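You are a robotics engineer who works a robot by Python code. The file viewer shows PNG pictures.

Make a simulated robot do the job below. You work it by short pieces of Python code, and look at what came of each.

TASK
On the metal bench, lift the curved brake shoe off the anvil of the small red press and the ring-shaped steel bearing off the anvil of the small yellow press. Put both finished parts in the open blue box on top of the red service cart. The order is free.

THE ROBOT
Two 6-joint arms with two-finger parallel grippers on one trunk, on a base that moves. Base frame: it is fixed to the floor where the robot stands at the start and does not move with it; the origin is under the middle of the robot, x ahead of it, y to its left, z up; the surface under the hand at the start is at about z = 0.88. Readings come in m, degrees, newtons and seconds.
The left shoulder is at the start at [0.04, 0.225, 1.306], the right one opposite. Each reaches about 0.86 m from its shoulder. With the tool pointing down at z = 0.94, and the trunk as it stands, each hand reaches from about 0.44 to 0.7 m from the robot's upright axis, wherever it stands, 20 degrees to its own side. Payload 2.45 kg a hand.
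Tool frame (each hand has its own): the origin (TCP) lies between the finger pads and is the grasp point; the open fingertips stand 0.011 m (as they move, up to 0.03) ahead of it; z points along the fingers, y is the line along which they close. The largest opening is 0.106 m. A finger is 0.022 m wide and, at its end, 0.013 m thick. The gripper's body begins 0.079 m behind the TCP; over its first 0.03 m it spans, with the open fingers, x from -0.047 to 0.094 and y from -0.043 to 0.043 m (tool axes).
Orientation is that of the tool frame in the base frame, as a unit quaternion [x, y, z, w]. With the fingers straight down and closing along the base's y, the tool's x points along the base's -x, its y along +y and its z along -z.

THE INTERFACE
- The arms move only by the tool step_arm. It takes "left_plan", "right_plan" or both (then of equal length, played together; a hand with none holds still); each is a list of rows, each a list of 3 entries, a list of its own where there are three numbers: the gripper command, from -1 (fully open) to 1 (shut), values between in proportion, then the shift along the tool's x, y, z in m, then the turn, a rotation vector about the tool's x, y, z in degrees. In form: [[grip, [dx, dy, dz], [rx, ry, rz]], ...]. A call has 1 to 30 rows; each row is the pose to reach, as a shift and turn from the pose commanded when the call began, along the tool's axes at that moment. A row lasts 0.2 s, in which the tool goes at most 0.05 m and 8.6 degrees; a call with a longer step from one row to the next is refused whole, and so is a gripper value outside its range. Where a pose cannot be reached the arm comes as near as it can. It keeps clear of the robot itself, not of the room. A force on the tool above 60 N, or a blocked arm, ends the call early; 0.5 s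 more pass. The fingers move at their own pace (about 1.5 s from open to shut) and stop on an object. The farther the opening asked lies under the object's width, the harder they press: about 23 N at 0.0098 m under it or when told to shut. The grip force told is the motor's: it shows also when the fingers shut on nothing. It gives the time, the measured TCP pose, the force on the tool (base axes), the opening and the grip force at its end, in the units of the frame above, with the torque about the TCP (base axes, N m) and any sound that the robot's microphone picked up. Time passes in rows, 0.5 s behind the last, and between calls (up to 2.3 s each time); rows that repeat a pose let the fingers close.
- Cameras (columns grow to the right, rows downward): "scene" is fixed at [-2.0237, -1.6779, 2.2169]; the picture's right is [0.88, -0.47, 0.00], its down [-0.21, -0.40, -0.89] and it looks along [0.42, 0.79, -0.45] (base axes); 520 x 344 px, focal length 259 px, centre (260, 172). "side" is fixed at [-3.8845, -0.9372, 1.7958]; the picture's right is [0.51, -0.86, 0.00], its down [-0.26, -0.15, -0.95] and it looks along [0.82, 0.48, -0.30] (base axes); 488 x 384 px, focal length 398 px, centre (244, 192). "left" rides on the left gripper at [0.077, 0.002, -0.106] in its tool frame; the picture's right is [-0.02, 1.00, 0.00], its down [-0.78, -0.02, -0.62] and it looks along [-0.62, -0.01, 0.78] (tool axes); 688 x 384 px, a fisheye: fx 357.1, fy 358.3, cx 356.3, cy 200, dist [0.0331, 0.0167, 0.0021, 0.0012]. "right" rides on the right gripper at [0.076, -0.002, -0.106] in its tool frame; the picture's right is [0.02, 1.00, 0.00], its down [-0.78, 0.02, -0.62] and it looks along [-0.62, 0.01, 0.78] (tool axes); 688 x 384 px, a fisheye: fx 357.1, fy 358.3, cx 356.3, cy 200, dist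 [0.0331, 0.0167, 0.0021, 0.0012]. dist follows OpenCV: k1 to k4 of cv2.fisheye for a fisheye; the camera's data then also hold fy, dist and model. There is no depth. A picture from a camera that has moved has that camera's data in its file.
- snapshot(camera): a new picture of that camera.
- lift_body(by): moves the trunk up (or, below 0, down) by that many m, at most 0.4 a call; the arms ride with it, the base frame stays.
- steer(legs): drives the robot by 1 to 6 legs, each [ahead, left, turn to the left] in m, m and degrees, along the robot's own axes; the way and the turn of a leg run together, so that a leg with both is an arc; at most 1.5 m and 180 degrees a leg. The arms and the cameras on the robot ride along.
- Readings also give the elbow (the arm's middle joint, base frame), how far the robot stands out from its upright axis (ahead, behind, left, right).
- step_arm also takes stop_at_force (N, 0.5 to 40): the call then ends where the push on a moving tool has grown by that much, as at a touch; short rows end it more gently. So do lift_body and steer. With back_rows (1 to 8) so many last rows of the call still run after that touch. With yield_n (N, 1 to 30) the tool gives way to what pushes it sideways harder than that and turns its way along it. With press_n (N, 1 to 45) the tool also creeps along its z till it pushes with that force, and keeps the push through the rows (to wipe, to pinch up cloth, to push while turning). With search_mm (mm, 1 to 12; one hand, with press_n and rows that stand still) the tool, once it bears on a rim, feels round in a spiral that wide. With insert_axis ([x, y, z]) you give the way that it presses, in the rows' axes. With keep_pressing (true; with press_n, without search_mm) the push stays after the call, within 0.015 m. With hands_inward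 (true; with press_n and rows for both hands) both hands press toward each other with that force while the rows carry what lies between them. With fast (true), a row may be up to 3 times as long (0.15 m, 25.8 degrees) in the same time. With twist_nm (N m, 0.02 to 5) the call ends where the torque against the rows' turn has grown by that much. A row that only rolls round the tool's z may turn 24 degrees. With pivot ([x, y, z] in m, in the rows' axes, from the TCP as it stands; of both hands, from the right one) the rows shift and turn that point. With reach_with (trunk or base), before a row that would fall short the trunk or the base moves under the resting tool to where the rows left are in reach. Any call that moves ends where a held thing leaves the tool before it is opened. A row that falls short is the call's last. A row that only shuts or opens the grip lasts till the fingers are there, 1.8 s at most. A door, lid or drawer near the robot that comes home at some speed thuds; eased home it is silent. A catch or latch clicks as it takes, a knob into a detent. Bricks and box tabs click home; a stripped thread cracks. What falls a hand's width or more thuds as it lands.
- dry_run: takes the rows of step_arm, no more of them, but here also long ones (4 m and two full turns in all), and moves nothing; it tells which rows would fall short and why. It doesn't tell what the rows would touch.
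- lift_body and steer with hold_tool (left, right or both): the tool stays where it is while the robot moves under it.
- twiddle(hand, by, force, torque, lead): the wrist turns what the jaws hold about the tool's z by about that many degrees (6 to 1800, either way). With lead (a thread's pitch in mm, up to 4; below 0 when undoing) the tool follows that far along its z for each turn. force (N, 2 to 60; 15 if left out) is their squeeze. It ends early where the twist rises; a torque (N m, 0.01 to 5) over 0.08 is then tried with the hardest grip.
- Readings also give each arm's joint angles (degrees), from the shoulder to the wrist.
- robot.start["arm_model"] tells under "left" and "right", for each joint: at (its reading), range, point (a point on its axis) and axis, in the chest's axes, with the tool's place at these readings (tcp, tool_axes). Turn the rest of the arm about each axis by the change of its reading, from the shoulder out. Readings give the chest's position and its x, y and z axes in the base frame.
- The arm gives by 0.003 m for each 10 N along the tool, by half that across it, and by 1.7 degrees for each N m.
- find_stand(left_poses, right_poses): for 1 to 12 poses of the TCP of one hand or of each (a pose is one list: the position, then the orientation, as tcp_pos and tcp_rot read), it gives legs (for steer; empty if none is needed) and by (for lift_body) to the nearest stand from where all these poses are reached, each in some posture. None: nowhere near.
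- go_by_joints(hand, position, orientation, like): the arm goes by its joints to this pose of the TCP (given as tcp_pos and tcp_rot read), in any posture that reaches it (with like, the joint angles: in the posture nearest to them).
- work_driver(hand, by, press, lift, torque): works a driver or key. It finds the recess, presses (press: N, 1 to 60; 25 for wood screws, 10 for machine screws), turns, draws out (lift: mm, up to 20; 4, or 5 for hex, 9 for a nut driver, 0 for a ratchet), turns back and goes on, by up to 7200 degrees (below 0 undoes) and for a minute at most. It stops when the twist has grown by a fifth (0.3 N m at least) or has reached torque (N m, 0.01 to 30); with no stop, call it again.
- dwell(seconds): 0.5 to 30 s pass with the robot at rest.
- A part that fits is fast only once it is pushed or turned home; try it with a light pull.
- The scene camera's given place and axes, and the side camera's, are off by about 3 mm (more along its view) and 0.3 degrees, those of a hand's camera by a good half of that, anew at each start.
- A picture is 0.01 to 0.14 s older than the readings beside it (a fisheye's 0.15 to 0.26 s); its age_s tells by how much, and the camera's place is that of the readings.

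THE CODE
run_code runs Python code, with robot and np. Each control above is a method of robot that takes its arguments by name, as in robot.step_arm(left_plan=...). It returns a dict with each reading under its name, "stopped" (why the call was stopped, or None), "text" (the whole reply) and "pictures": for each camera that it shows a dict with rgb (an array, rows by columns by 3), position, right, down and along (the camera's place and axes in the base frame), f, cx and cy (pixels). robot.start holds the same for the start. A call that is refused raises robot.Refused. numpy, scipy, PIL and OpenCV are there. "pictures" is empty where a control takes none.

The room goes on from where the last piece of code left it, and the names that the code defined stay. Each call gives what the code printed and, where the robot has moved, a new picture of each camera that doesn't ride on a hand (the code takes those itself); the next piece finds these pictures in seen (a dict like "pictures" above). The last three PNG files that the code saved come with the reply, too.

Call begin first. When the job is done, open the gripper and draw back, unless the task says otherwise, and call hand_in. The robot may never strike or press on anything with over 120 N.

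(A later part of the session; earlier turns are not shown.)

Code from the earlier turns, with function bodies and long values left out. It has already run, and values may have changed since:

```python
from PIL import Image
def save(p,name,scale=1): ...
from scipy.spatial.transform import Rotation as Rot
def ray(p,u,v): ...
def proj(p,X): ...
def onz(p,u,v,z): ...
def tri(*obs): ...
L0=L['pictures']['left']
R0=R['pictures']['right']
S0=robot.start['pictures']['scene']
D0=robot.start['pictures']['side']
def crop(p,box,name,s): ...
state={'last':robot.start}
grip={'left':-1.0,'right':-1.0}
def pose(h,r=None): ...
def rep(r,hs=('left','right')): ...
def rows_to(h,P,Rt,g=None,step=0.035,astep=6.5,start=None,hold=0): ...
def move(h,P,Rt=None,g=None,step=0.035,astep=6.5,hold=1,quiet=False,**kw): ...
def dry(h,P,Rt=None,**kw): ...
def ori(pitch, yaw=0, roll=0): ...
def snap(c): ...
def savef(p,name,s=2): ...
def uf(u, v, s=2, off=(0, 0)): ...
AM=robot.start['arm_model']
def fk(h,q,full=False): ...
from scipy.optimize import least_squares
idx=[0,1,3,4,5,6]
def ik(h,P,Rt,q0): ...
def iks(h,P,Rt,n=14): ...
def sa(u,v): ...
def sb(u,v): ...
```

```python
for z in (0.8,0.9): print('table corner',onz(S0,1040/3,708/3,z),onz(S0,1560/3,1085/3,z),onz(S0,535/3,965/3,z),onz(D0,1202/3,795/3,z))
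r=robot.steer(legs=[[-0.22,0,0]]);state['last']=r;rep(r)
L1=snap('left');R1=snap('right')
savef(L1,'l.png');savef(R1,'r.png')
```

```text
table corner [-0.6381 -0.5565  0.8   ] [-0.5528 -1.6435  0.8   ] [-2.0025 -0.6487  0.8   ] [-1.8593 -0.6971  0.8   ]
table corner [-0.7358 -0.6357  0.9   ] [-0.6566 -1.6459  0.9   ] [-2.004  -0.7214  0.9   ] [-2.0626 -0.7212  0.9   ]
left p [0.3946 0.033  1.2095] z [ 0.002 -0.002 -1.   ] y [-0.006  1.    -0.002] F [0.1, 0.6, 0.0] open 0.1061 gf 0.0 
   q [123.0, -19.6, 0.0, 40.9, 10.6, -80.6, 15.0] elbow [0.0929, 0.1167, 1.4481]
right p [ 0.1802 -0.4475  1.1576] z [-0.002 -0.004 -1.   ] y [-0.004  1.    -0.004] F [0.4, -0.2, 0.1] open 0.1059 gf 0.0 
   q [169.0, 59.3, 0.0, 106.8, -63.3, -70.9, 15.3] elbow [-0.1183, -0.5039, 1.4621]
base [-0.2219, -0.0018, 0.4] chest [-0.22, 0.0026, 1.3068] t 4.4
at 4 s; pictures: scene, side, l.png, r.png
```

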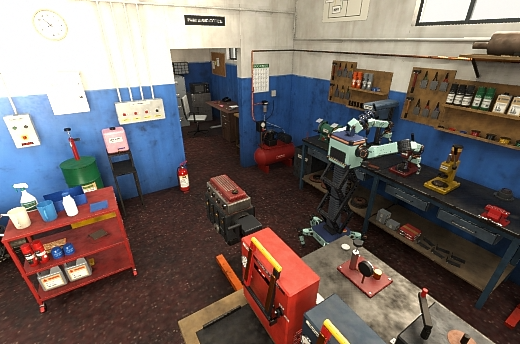

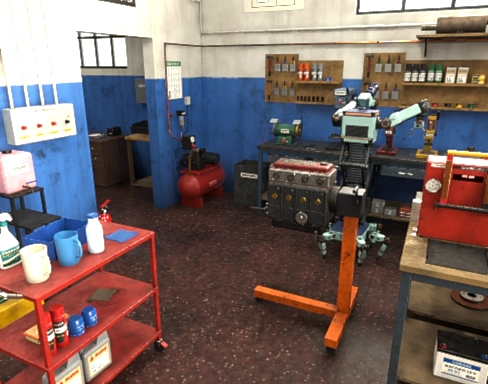

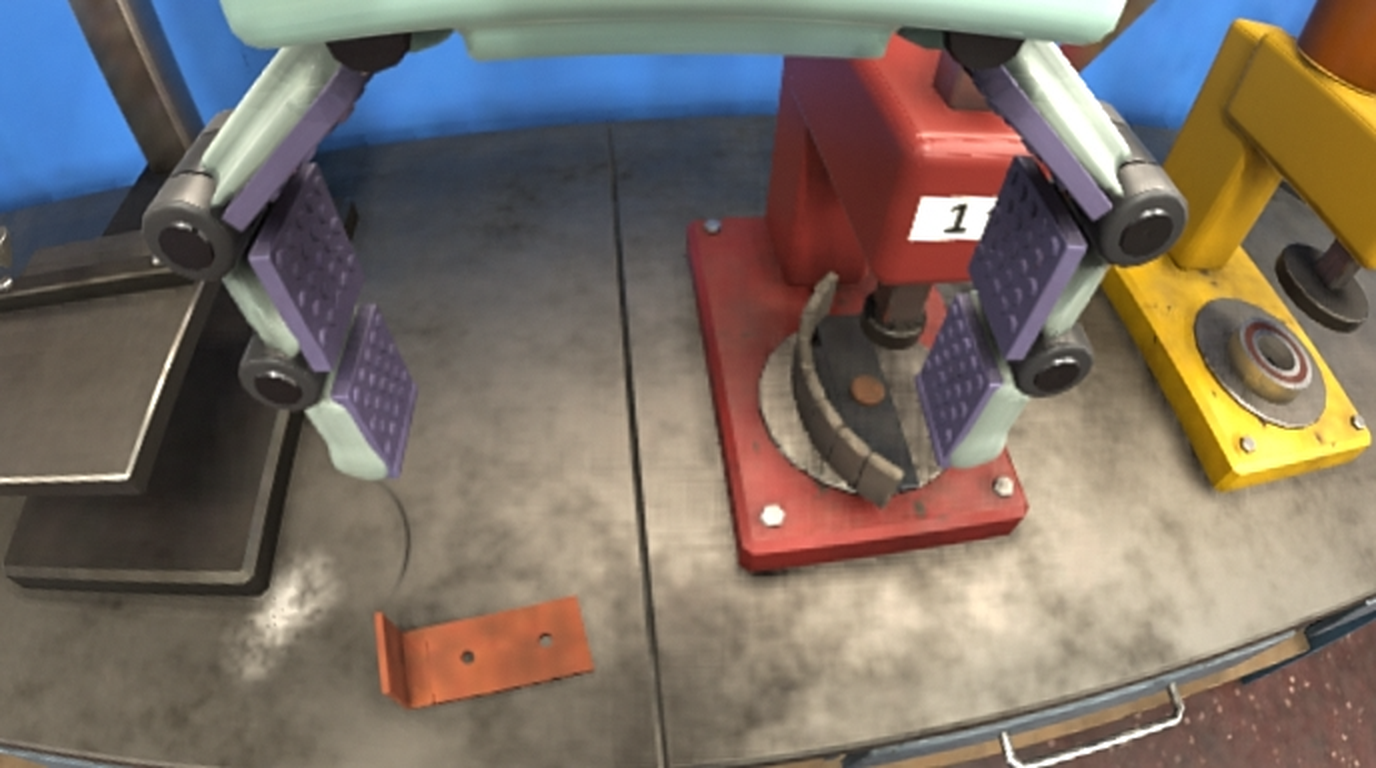

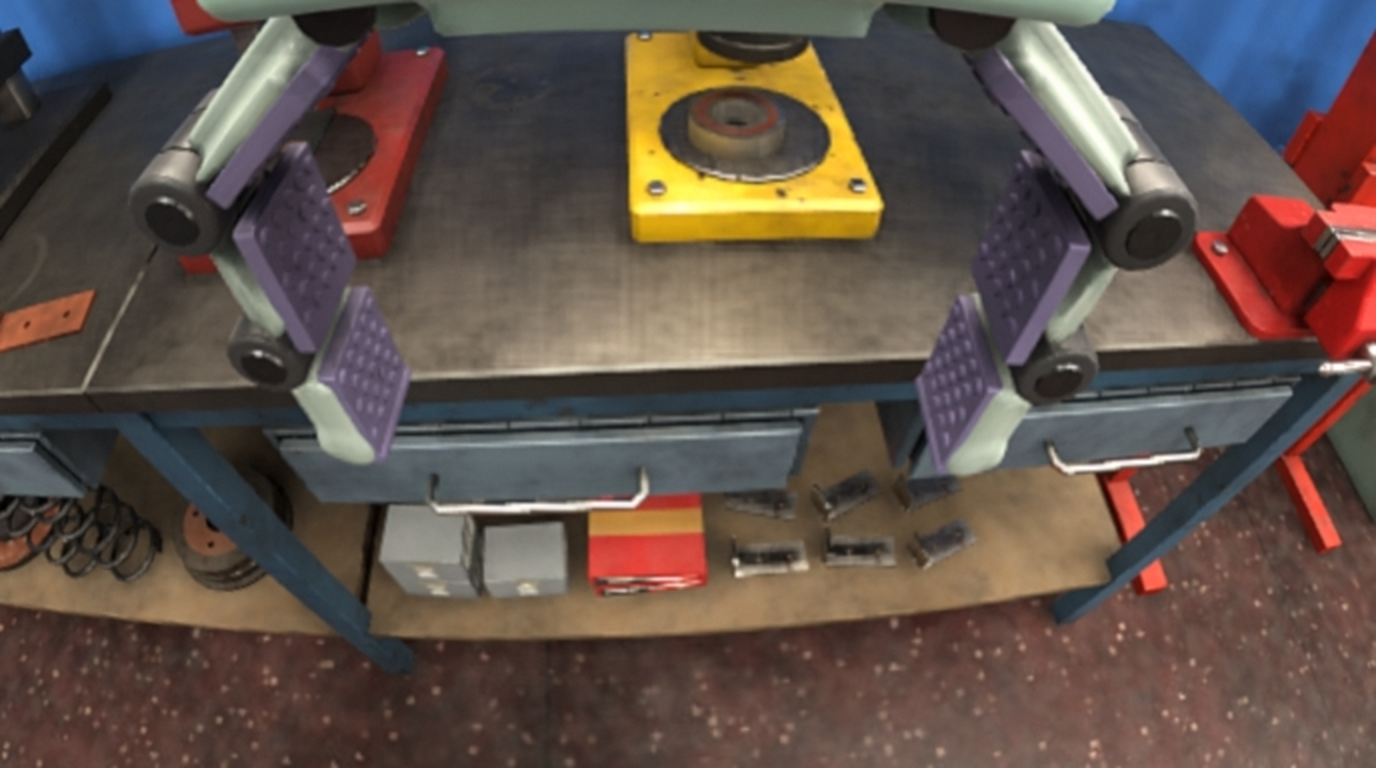

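```python
def F(p,u,v): return (p,*uf(u,v))
def U(p,u,v): return (p,(u+.5)/2-.5,(v+.5)/2-.5)
print('rivet',tri(F(L1,867,390),U(L0,451,49),U(R0,1194,432)))
print('shoe far end top',tri(F(L1,833,276),U(L0,490,205)))
print('shoe near end top',tri(F(L1,900,474),U(R0,1238,328)))
print('red bolt FL',tri(F(L1,772,516),U(R0,1308,325)))
print('red bolt FR',tri(F(L1,1004,486),U(R0,1122,328),F(R1,357,208)))
print('red bolt BL',tri(F(L1,713,226),U(L0,648,321)))
print('bearing top ctr',tri(F(L1,1277,351),U(R0,627,461),F(R1,736,110)))
print('y bolt FL',tri(F(L1,1247,444),U(R0,736,341),F(R1,656,187)))
print('y bolt FR',tri(F(L1,1358,423),U(R0,468,355),F(R1,858,185)))
print('y ram plate top',tri(F(L1,1325,281),U(R0,600,570)))
print('red ram foot',tri(F(L1,893,320),U(R0,1243,498)))
print('red head top front left',tri(F(L1,920,140),U(L0,272,80)))
print('red head bottom front left',tri(F(L1,878,280),U(L0,395,18)))
print('bench edge',onz(*F(L1,665,765),0.88),onz(*F(R1,85,395),0.88),onz(*F(R1,900,360),0.88),onz(*F(R1,1290,342),0.88))
```

```text
rivet (array([ 0.6007, -0.1091,  0.9368]), [0.0012, 0.0007, 0.0007])
shoe far end top (array([ 0.6843, -0.0943,  0.9605]), [0.0013, 0.0013])
shoe near end top (array([ 0.5215, -0.1156,  0.9416]), [0.0081, 0.0081])
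red bolt FL (array([ 0.5148, -0.0368,  0.924 ]), [0.0005, 0.0005])
red bolt FR (array([ 0.527 , -0.1959,  0.9255]), [0.0003, 0.0008, 0.0008])
red bolt BL (array([ 0.7878, -0.0165,  0.9193]), [0.0003, 0.0003])
bearing top ctr (array([ 0.6192, -0.4973,  0.9522]), [0.0007, 0.002, 0.0016])
y bolt FL (array([ 0.5472, -0.4341,  0.9256]), [0.0006, 0.0006, 0.0008])
y bolt FR (array([ 0.5585, -0.5931,  0.9267]), [0.0007, 0.0004, 0.0009])
y ram plate top (array([ 0.6328, -0.5074,  1.0235]), [0.0011, 0.0011])
red ram foot (array([ 0.5984, -0.1097,  1.0066]), [0.0012, 0.0012])
red head top front left (array([ 0.5664, -0.077 ,  1.1557]), [0.0012, 0.0012])
red head bottom front left (array([ 0.5657, -0.0768,  1.0737]), [0.0003, 0.0003])
bench edge [0.3735 0.0307 0.88  ] [0.3654 0.0276 0.88  ] [ 0.4193 -0.6119  0.88  ] [ 0.4539 -1.0203  0.88  ]
at 4 s; pictures: none, as the robot has not moved
```

```python
dry('left',[0.36,0.225,1.15],ori(45))
dry('right',[0.34,-0.225,1.15],ori(45))
```

```text
left hand would fall short: row 1, 2, 3, 4, 5, 6, 7 (row 1: the arm would meet the robot's body; short by 0.025 m and 6.0 degrees; another posture of the arm reaches the last pose; with reach_with the robot looks for a place from which the rows are in reach)
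right hand would fall short: row 8 (row 8: joint 4 at its end (1 is at the shoulder); short by 0.03 m and 5.0 degrees; another posture of the arm reaches the last pose; with reach_with the robot looks for a place from which the rows are in reach)
at 4 s; pictures: scene, side
```

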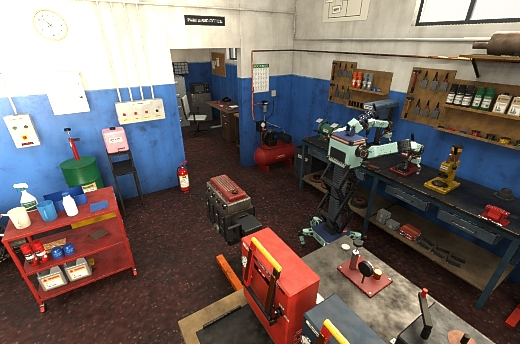

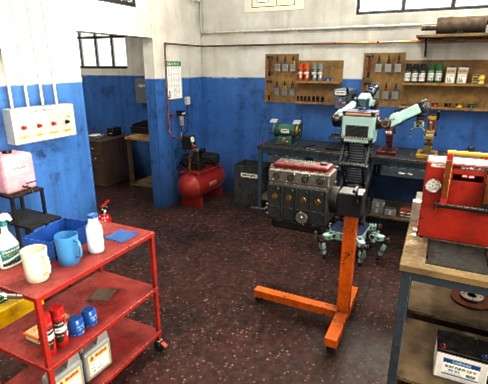

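```python
print('drill head front',tri((S0,1103/3,320/3),(D0,1022/3,277/3)))
print('drill table corner',onz(*F(L1,130,478),1.0),onz(*F(L1,130,478),1.05),onz(*F(L1,262,590),0.88))
def chest(r=None):
    r=r or state['last']
    return np.array(r['chest position']),np.array(r['chest axes']).T
def trace(h,wps,q=None,n=5,ch=None):
    c,Rc=ch or chest()
    q=np.array(state['last'][h+'_joint angles']) if q is None else q
    p,R_=fk(h,q);p=Rc@p+c;R_=Rot.from_matrix(Rc@R_)
    for P,Rt in wps:
        rv=(R_.inv()*Rt).as_rotvec()
        for i in range(1,n+1):
            pi=p+(np.array(P)-p)*i/n;Ri=R_*Rot.from_rotvec(rv*i/n)
            q,e=ik(h,Rc.T@(pi-c),Rc.T@Ri.as_matrix(),q)
            print(pi.round(3),q.round(0),round(e,4))
        p,R_=np.array(P),Rt
    return q
print(chest())
trace('left',[([0.39,0.225,1.15],ori(0)),([0.39,0.225,1.10],ori(45))])
print()
trace('right',[([0.28,-0.30,1.10],ori(0)),([0.39,-0.225,1.10],ori(45))])
```

```text
drill head front (array([0.5009, 0.4207, 1.5202]), [0.0052, 0.0052])
drill table corner [0.4907 0.346  1.    ] [0.4635 0.2966 1.05  ] [0.473  0.3076 0.88  ]
(array([-0.22  ,  0.0026,  1.3068]), array([[ 1.    , -0.0042, -0.0007],
       [ 0.0042,  1.    ,  0.0016],
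       [ 0.0007, -0.0016,  1.    ]]))
[0.396 0.073 1.198] [126. -17.   0.  49.  10. -75.  11.] 0.0
[0.394 0.111 1.186] [127. -13.   0.  55.   8. -71.   8.] 0.0
[0.393 0.149 1.174] [128.  -9.   0.  60.   6. -68.   5.] 0.0
[0.391 0.187 1.162] [128.  -5.   0.  63.   3. -65.   2.] 0.0
[0.39  0.225 1.15 ] [128.  -1.   0.  64.   0. -63.   0.] 0.0
[0.39  0.225 1.14 ] [133.  -1.   0.  77.   0. -47.   0.] 0.0
[0.39  0.225 1.13 ] [136.  -1.   0.  87.   1. -31.  -0.] 0.0
[0.39  0.225 1.12 ] [138.  -1.   0.  96.   1. -15.  -1.] 0.0
[0.39  0.225 1.11 ] [138.  -1.   0. 103. -10.   1.  11.] 0.0
[0.39  0.225 1.1  ] [136.  -1.   0. 109.  -0.  18.   1.] 0.0

[ 0.201 -0.418  1.146] [161.  48.   0. 107. -54. -60.  14.] 0.0
[ 0.221 -0.388  1.134] [155.  38.   0. 106. -45. -53.  12.] 0.0
[ 0.241 -0.359  1.123] [149.  30.   0. 104. -35. -47.   9.] 0.0
[ 0.26  -0.329  1.111] [144.  22.   0. 101. -26. -44.   6.] 0.0
[ 0.28 -0.3   1.1 ] [140.  15.   0.  98. -17. -43.   3.] 0.0
[ 0.302 -0.285  1.1  ] [141.  13.   0. 102. -17. -31.   5.] 0.0
[ 0.324 -0.27   1.1  ] [142.  10.   0. 105. -18. -19.   8.] 0.0
[ 0.346 -0.255  1.1  ] [141.   8.   0. 107. -26.  -7.  19.] 0.0
[ 0.368 -0.24   1.1  ] [139.   4.   0. 109.  10.   6. -14.] 0.0
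[ 0.39  -0.225  1.1  ] [136.   1.   0. 109.   0.  18.  -1.] 0.0
at 4 s; pictures: none, as the robot has not moved
```

```python
d=dry('left',[0.385,0.20,1.15],ori(0))
d2=dry('right',[0.26,-0.30,1.12],ori(0))
print(d.keys())
if 'short' not in d['text']: move('left',[0.385,0.20,1.15],ori(0))
if 'short' not in d2['text']: move('right',[0.26,-0.30,1.12],ori(0))
L2=snap('left');R2=snap('right')
savef(L2,'l.png');savef(R2,'r.png')
```

```text
every row is in reach
every row is in reach
dict_keys(['stopped', 'text', 'every row is in reach', 'pictures'])
left p [0.3878 0.1967 1.1478] z [ 0.  0. -1.] y [0.002 1.    0.   ] F [0.5, -0.4, 0.3] open 0.1061 gf 0.1 
   q [127.6, -3.5, 0.0, 64.6, 2.4, -63.0, 1.3] elbow [0.0921, 0.2062, 1.4822]
base [-0.2222, -0.0018, 0.4] chest [-0.2206, -0.0001, 1.3057] t 6.5
right p [ 0.263  -0.3     1.1188] z [-0.002 -0.002 -1.   ] y [-0.004  1.    -0.002] F [-0.1, 0.6, -0.7] open 0.1059 gf 0.0 
   q [144.9, 15.5, 0.0, 102.0, -18.5, -43.4, 4.6] elbow [0.0263, -0.3119, 1.5438]
base [-0.2222, -0.0018, 0.4] chest [-0.2201, 0.0004, 1.3066] t 9.2
at 9 s; pictures: scene, side, l.png, r.png
```

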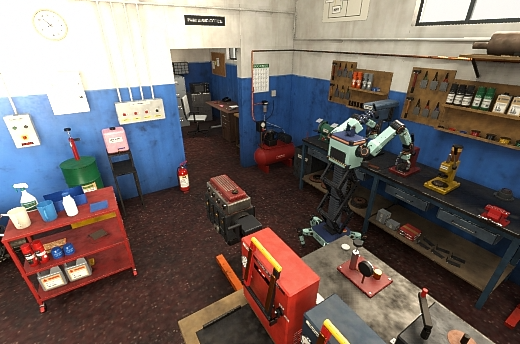

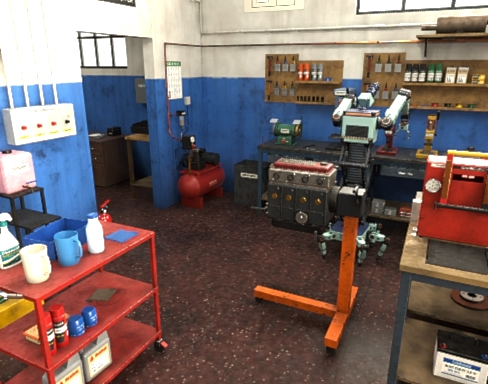

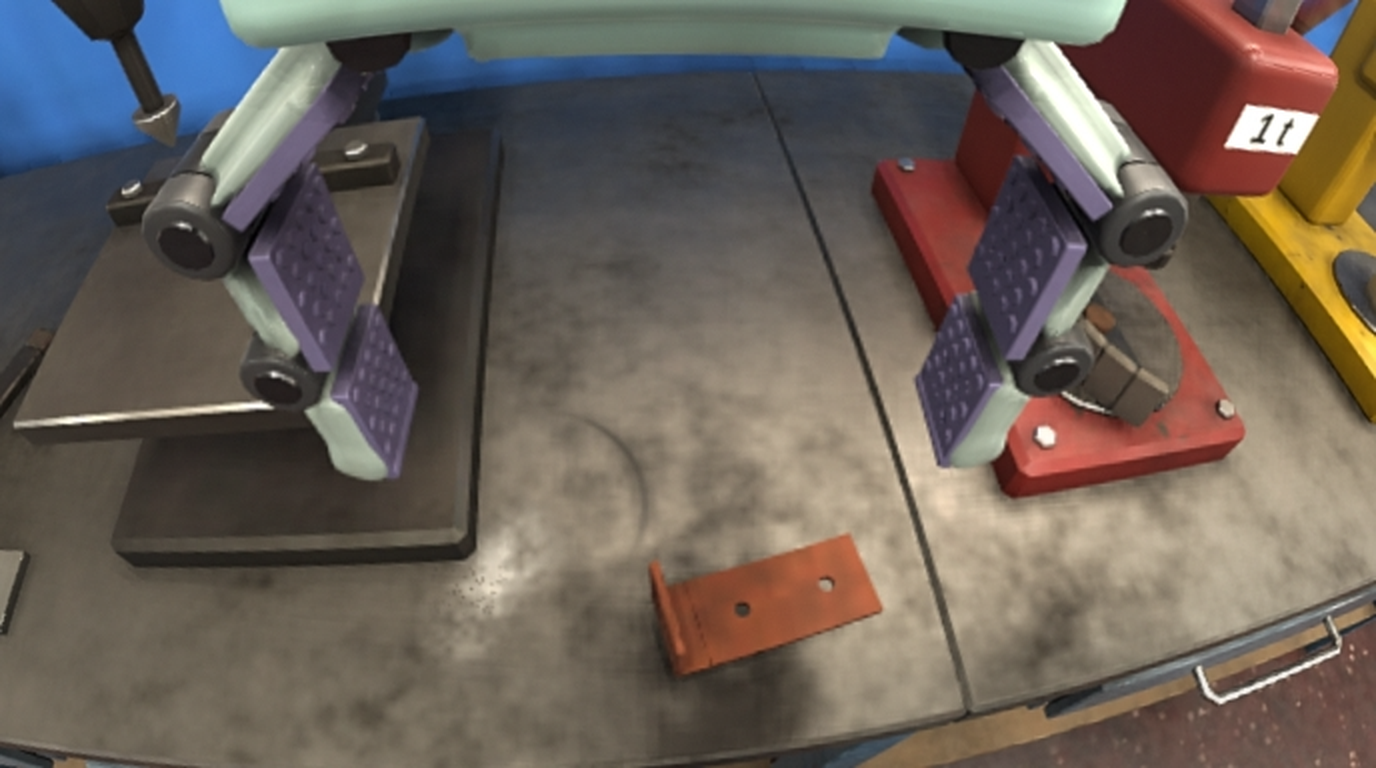

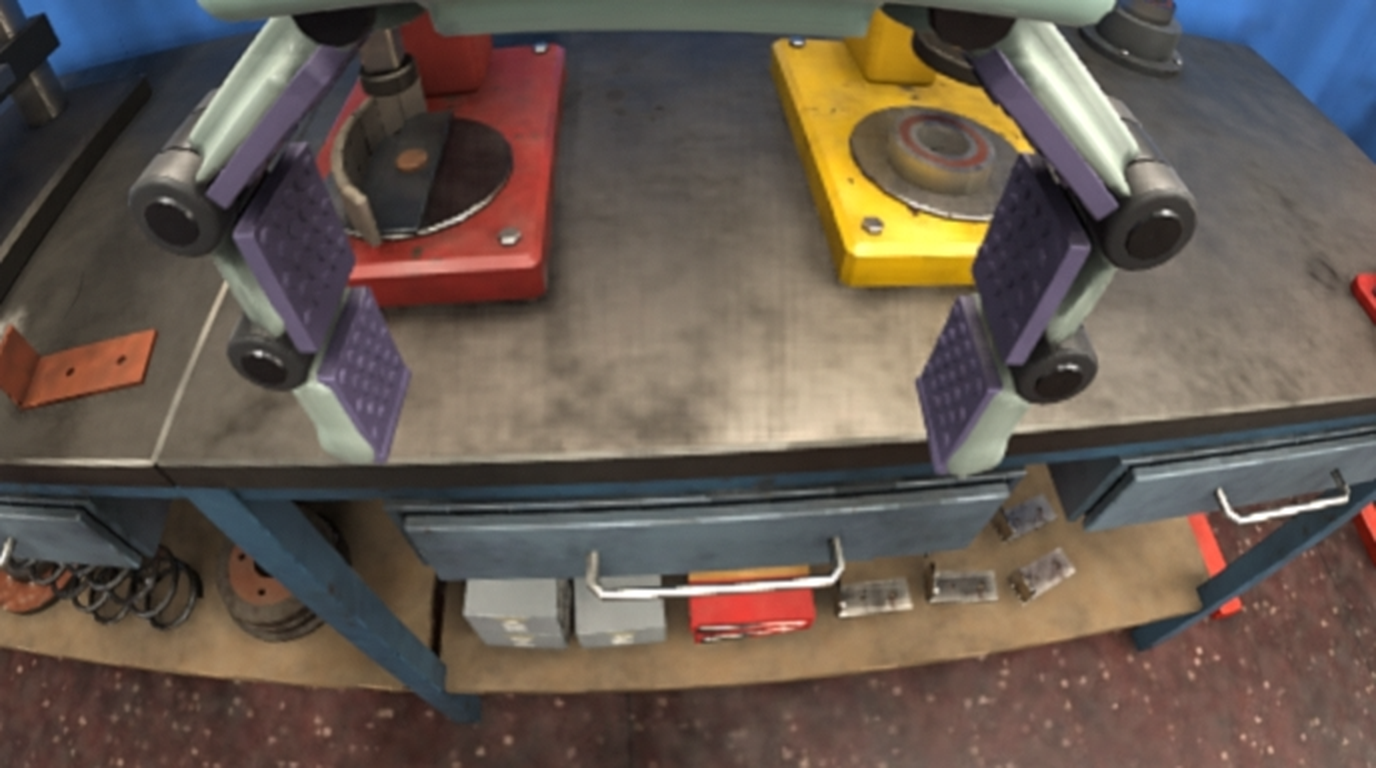

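```python
def gj(h,P,Rt,like=None):
    c,Rc=chest()
    if like is None:
        like,e=ik(h,Rc.T@(np.array(P)-c),Rc.T@Rt.as_matrix(),[135,0,0,110,0,20,0]);print('like',like.round(0),e)
    r=robot.go_by_joints(hand=h,position=list(map(float,P)),orientation=Rt.as_quat().tolist(),like=[float(x) for x in like])
    state['last']=r;rep(r,(h,));return r
gj('right',[0.35,-0.225,1.08],ori(50))
gj('left',[0.35,0.225,1.08],ori(50))
L3=snap('left');R3=snap('right')
savef(L3,'l.png');savef(R3,'r.png')
```

```text
like [135.   1.   0. 120.   0.  35.  -1.] 2.260510278211352e-15
right p [ 0.3492 -0.2244  1.0803] z [ 0.767  0.002 -0.642] y [-0.004  1.    -0.002] F [0.2, 0.4, 1.1] open 0.1059 gf 0.1 
   q [135.0, 0.6, 0.0, 119.6, 0.1, 34.7, -0.7] elbow [0.0703, -0.2271, 1.515]
base [-0.2222, -0.0018, 0.4] chest [-0.2198, -0.0008, 1.3065] t 12.6
like [135.  -0.   0. 119.  -0.  35.   0.] 2.2319964481939493e-15
left p [0.3494 0.226  1.0813] z [ 0.765  0.    -0.644] y [0. 1. 0.] F [0.9, 0.4, 0.5] open 0.1061 gf 0.2 
   q [135.0, -0.4, 0.0, 119.3, -0.3, 34.3, 0.4] elbow [0.0707, 0.2258, 1.5142]
base [-0.2222, -0.0018, 0.4] chest [-0.2201, -0.0009, 1.3065] t 15.8
at 16 s; pictures: scene, side, l.png, r.png
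```

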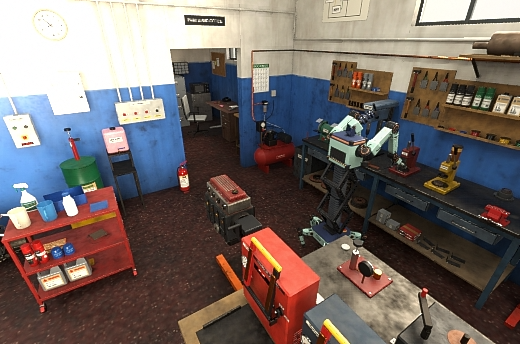

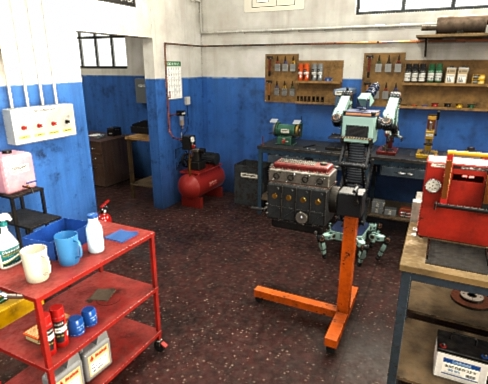

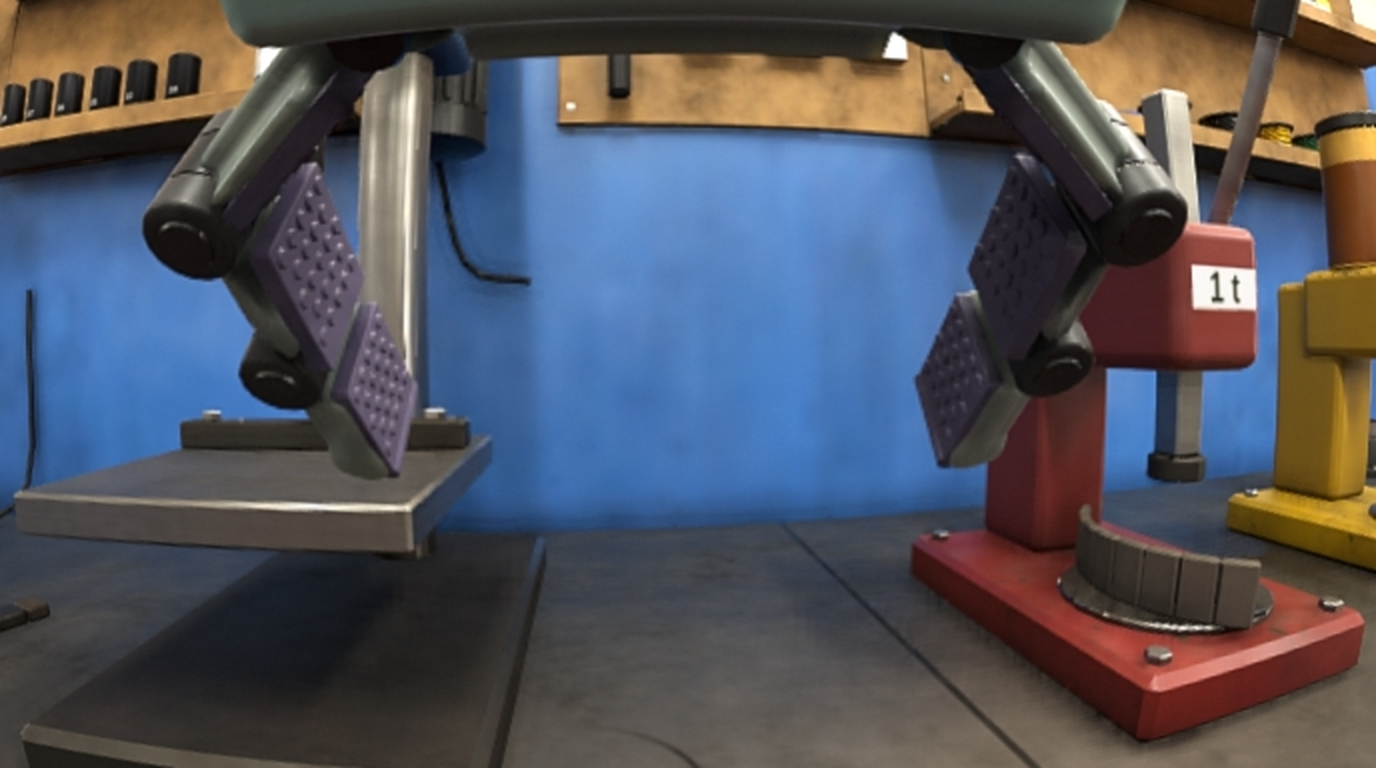

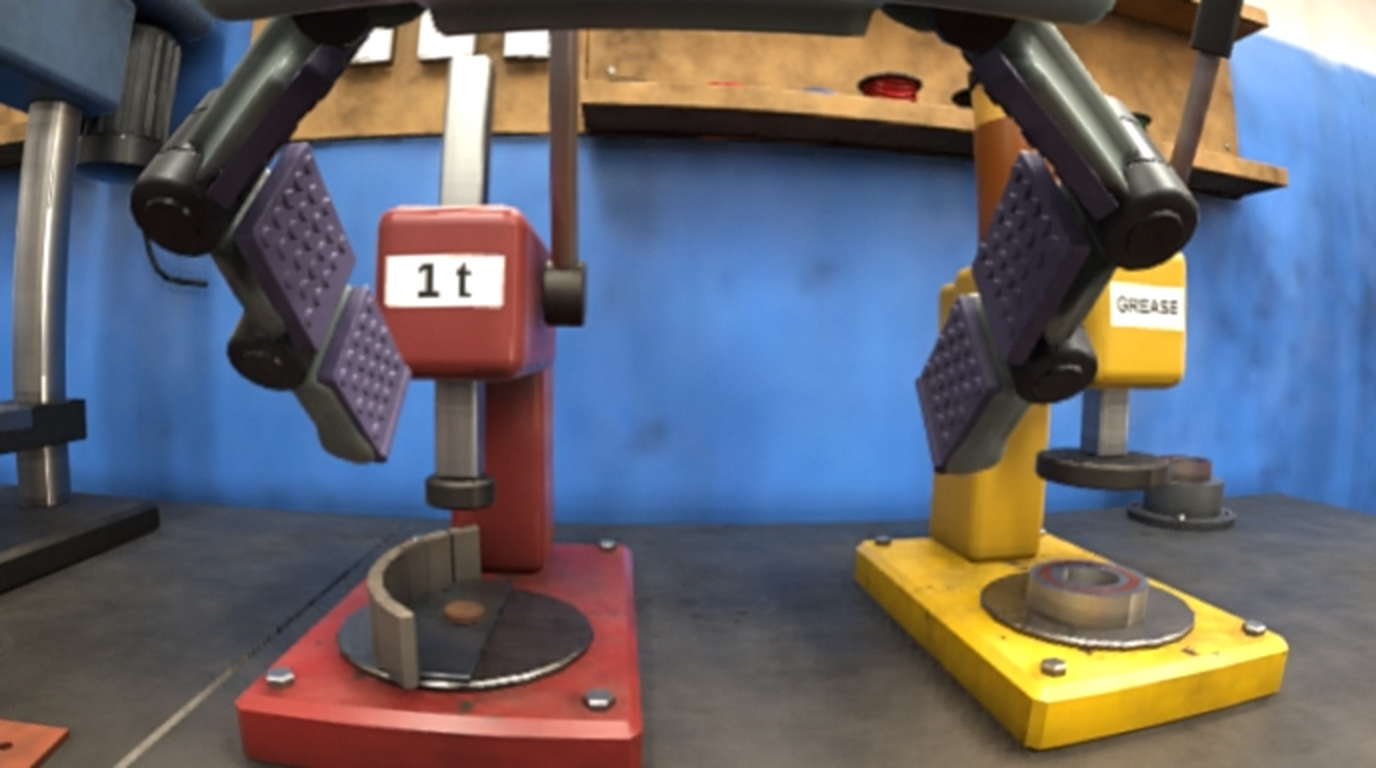

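```python
def cropf(p,box,name,s):
    im=Image.fromarray(np.asarray(p['rgb'])[::-1,::-1].astype(np.uint8)).crop(box)
    im.resize((int(im.width*s),int(im.height*s)),Image.BICUBIC).save(name)
cropf(R3,(150,225,320,360),'a.png',8)
cropf(L3,(515,215,685,350),'b.png',8)
cropf(R3,(470,205,640,340),'c.png',8)
print('red lever',tri(F(L3,1268,35),F(R3,565,10)))
```

```text
red lever (array([ 0.5537, -0.168 ,  1.2723]), [0.0121, 0.0121])
at 16 s; pictures: a.png, b.png, c.png
```

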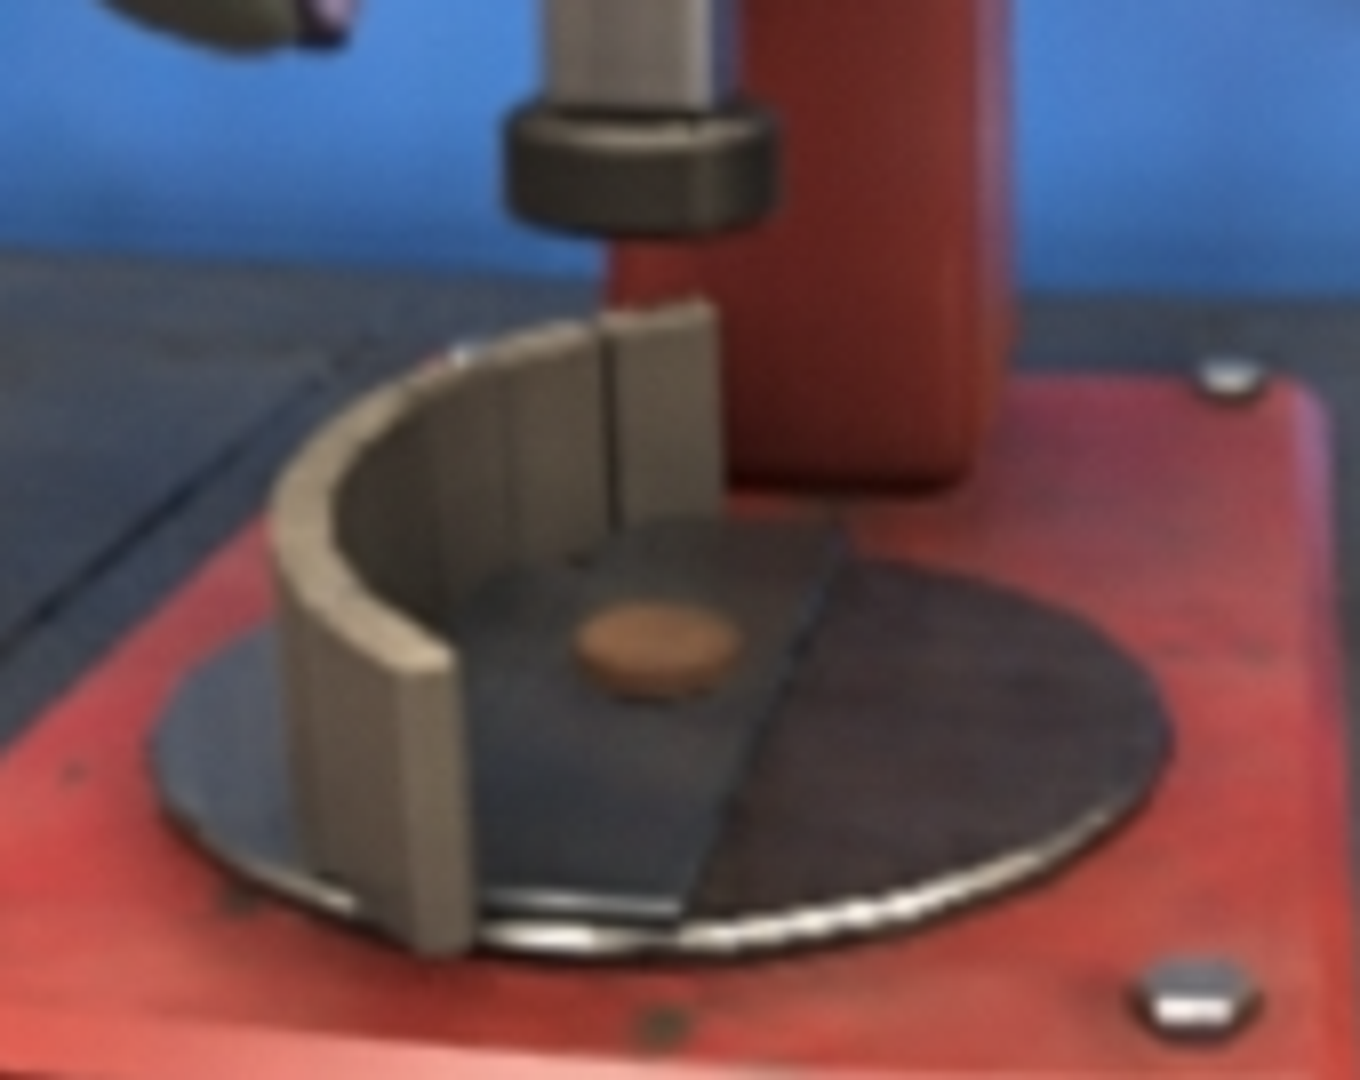

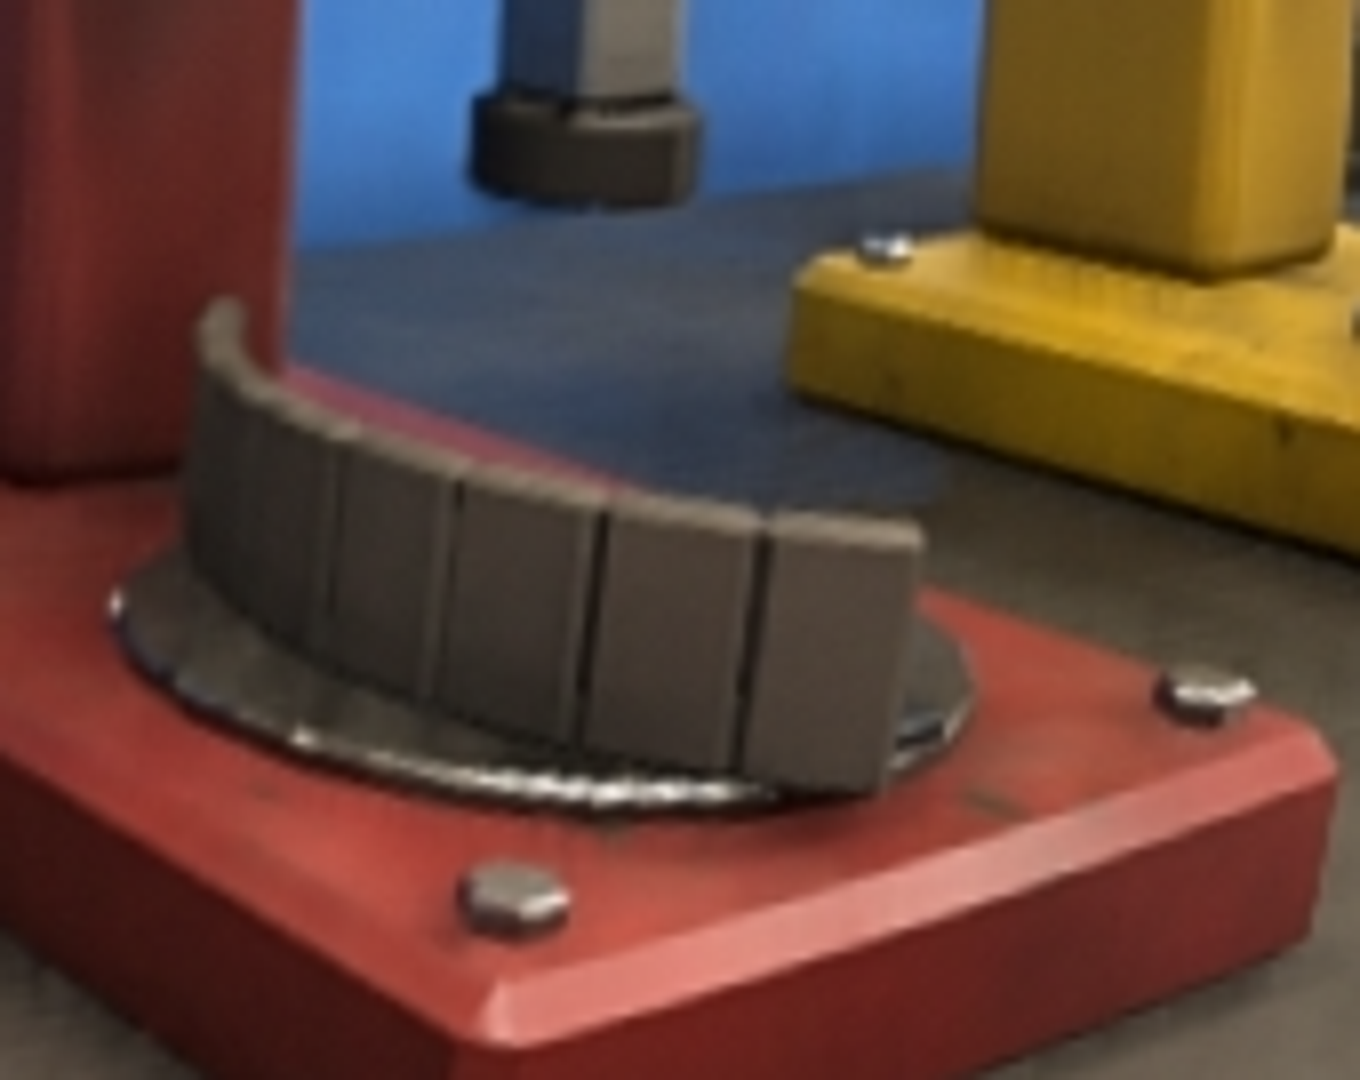

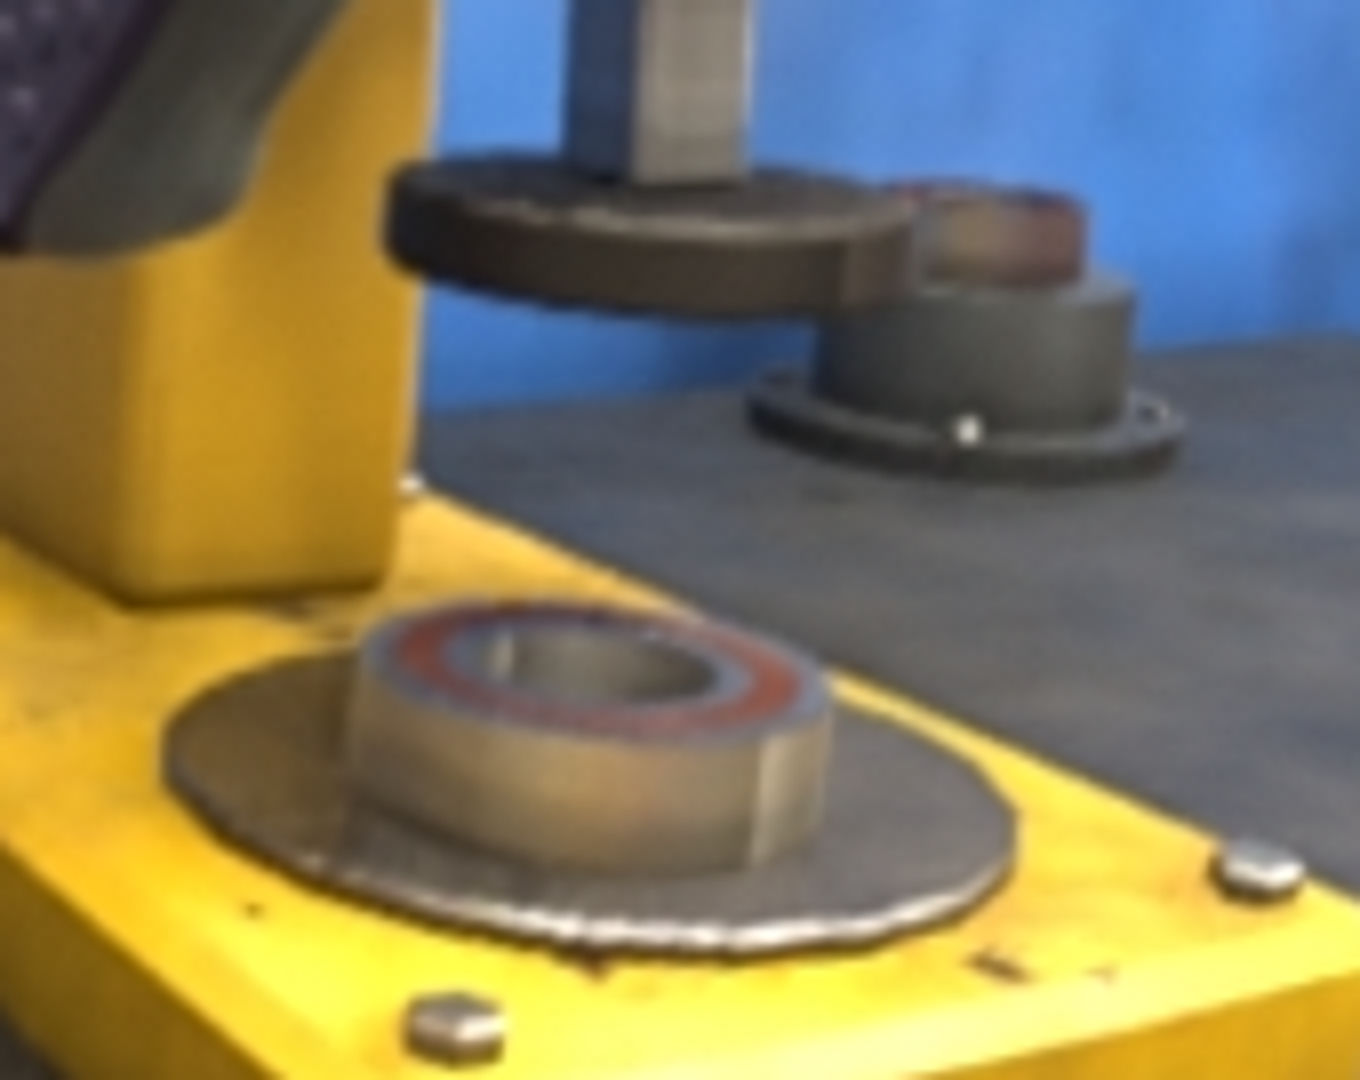

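```python
def C(p,u,v,off,s=8): return (p,*uf(u,v,s,off))
A=lambda u,v:C(R3,u,v,(150,225));B=lambda u,v:C(L3,u,v,(515,215));Cc=lambda u,v:C(R3,u,v,(470,205))
print('near end top outer',tri(A(398,675),B(920,545)))
print('near end bottom outer',tri(A(415,955),B(882,795)))
print('far end top',tri(A(710,305),B(232,300)))
print('bolt FR',tri(A(1192,985),B(1205,685)))
print('ram foot bottom front',tri(A(642,200),B(585,182)))
zt=0.963
print('rim outer');
for uv in [(920,545),(765,530),(605,503),(462,472),(340,440),(255,405),(203,350)]: print(onz(*B(*uv),zt))
print('rim from R3 inner')
for uv in [(455,660),(385,605),(335,530),(360,470),(430,405),(500,365),(605,330),(715,312)]: print(onz(*A(*uv),zt))
print('web',onz(*A(682,905),0.932),onz(*A(835,520),0.932),onz(*A(480,890),0.932))
def circ(P):
    P=np.array(P)[:,:2];M=np.c_[2*P,np.ones(len(P))];s=np.linalg.lstsq(M,(P**2).sum(1),rcond=None)[0]
    return s[:2],np.sqrt(s[2]+s[0]**2+s[1]**2)
for z in (0.948,0.952):
    print('bearing',circ([onz(*Cc(*uv),z) for uv in [(355,655),(400,610),(520,597),(680,615),(790,655),(832,695),(765,738),(650,748),(500,730),(400,698)]]))
print('bearing bottom',circ([onz(*Cc(*uv),0.927) for uv in [(350,790),(420,835),(520,865),(640,878),(750,868),(822,830)]]))
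print('anvil',circ([onz(*Cc(*uv),0.927) for uv in [(163,745),(230,675),(310,860),(560,915),(730,932),(920,905),(1015,820),(950,750)]]))
for z in (1.0,1.005,1.01):print('plate bottom',circ([onz(*Cc(*uv),z) for uv in [(387,250),(470,292),(600,312),(740,318),(850,308),(910,285)]]))
```

```text
near end top outer (array([ 0.513 , -0.1049,  0.9657]), [0.0004, 0.0004])
near end bottom outer (array([ 0.5129, -0.1042,  0.9296]), [0.0001, 0.0001])
far end top (array([ 0.6807, -0.0962,  0.9676]), [0.0005, 0.0005])
bolt FR (array([ 0.5264, -0.1947,  0.9271]), [0.0001, 0.0001])
ram foot bottom front (array([ 0.5984, -0.1099,  1.0032]), [0.0002, 0.0002])
rim outer
[ 0.5206 -0.1133  0.963 ]
[ 0.537  -0.0972  0.963 ]
[ 0.5586 -0.0842  0.963 ]
[ 0.5818 -0.0743  0.963 ]
[ 0.6053 -0.0673  0.963 ]
[ 0.6297 -0.0669  0.963 ]
[ 0.6668 -0.0807  0.963 ]
rim from R3 inner
[ 0.5246 -0.1075  0.963 ]
[ 0.5402 -0.0924  0.963 ]
[ 0.5656 -0.0751  0.963 ]
[ 0.5915 -0.0683  0.963 ]
[ 0.6254 -0.0662  0.963 ]
[ 0.65  -0.069  0.963]
[ 0.6755 -0.0789  0.963 ]
[ 0.6916 -0.094   0.963 ]
web [ 0.5282 -0.133   0.932 ] [ 0.6752 -0.1186  0.932 ] [ 0.5268 -0.1077  0.932 ]
bearing (array([ 0.6223, -0.4985]), np.float64(0.04055815498819792))
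bearing (array([ 0.6109, -0.4908]), np.float64(0.03941244439531837))
bearing bottom (array([ 0.6222, -0.5004]), np.float64(0.04082411104909685))
anvil (array([ 0.6317, -0.5068]), np.float64(0.07276737637553189))
plate bottom (array([ 0.6953, -0.5504]), np.float64(0.050554099209373496))
plate bottom (array([ 0.6687, -0.5324]), np.float64(0.04773299992313079))
plate bottom (array([ 0.6421, -0.5144]), np.float64(0.044911900636896485))
at 16 s; pictures: none, as the robot has not moved
```

```python
def drive_to(x,y,th=None,**kw):
    bx,by,bh=state['last']['robot x, y, heading']
    d=Rot.from_euler('z',-bh,degrees=True).apply([x-bx,y-by,0])
    legs=[]
    if np.hypot(d[0],d[1])>0.003: legs.append([float(d[0]),float(d[1]),0.])
    if th is not None:
        dt=(th-bh+180)%360-180
        if abs(dt)>0.5: legs.append([0.,0.,float(dt)])
    print('legs',np.round(legs,3).tolist())
    r=robot.steer(legs=legs,**kw);state['last']=r;rep(r);print('stands out',r['stands out']);return r
drive_to(-0.14,-0.33,4.5)
r=robot.lift_body(by=-0.07);state['last']=r;rep(r)
L4=snap('left');R4=snap('right')
savef(L4,'l.png');savef(R4,'r.png')
```

```text
legs [[0.08, -0.329, 0.0], [0.0, 0.0, 4.1]]
left p [ 0.413  -0.06    1.0802] z [ 0.762  0.055 -0.645] y [-0.072  0.997 -0.001] F [0.0, -0.8, -1.2] open 0.1061 gf 0.1 
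   q [134.9, -0.4, 0.0, 119.3, -0.3, 34.2, 0.4] elbow [0.1351, -0.0833, 1.5168]
right p [ 0.4462 -0.5097  1.0801] z [ 0.765  0.054 -0.642] y [-0.073  0.997 -0.003] F [0.0, 1.0, 0.0] open 0.1059 gf 0.1 
   q [135.0, 0.6, 0.0, 119.7, 0.1, 34.7, -0.6] elbow [0.1677, -0.5315, 1.5167]
base [-0.1389, -0.3279, 4.1] chest [-0.1399, -0.3245, 1.3066] t 22.0
stands out [0.586, 0.347, 0.39, 0.39]
left p [ 0.415  -0.0618  1.0093] z [ 0.762  0.054 -0.645] y [-0.071  0.998  0.   ] F [0.2, -0.1, 0.5] open 0.1061 gf 0.0 
   q [134.8, -0.4, 0.0, 119.2, -0.3, 34.2, 0.4] elbow [0.1373, -0.0808, 1.4451]
right p [ 0.4462 -0.511   1.0098] z [ 0.763  0.056 -0.643] y [-0.074  0.997 -0.002] F [0.3, 0.1, -0.3] open 0.1059 gf 0.1 
   q [134.9, 0.5, 0.0, 119.6, 0.1, 34.8, -0.6] elbow [0.1685, -0.533, 1.4471]
base [-0.1388, -0.3279, 4.1] chest [-0.1381, -0.3272, 1.2368] t 23.6
at 24 s; pictures: scene, side, l.png, r.png
```

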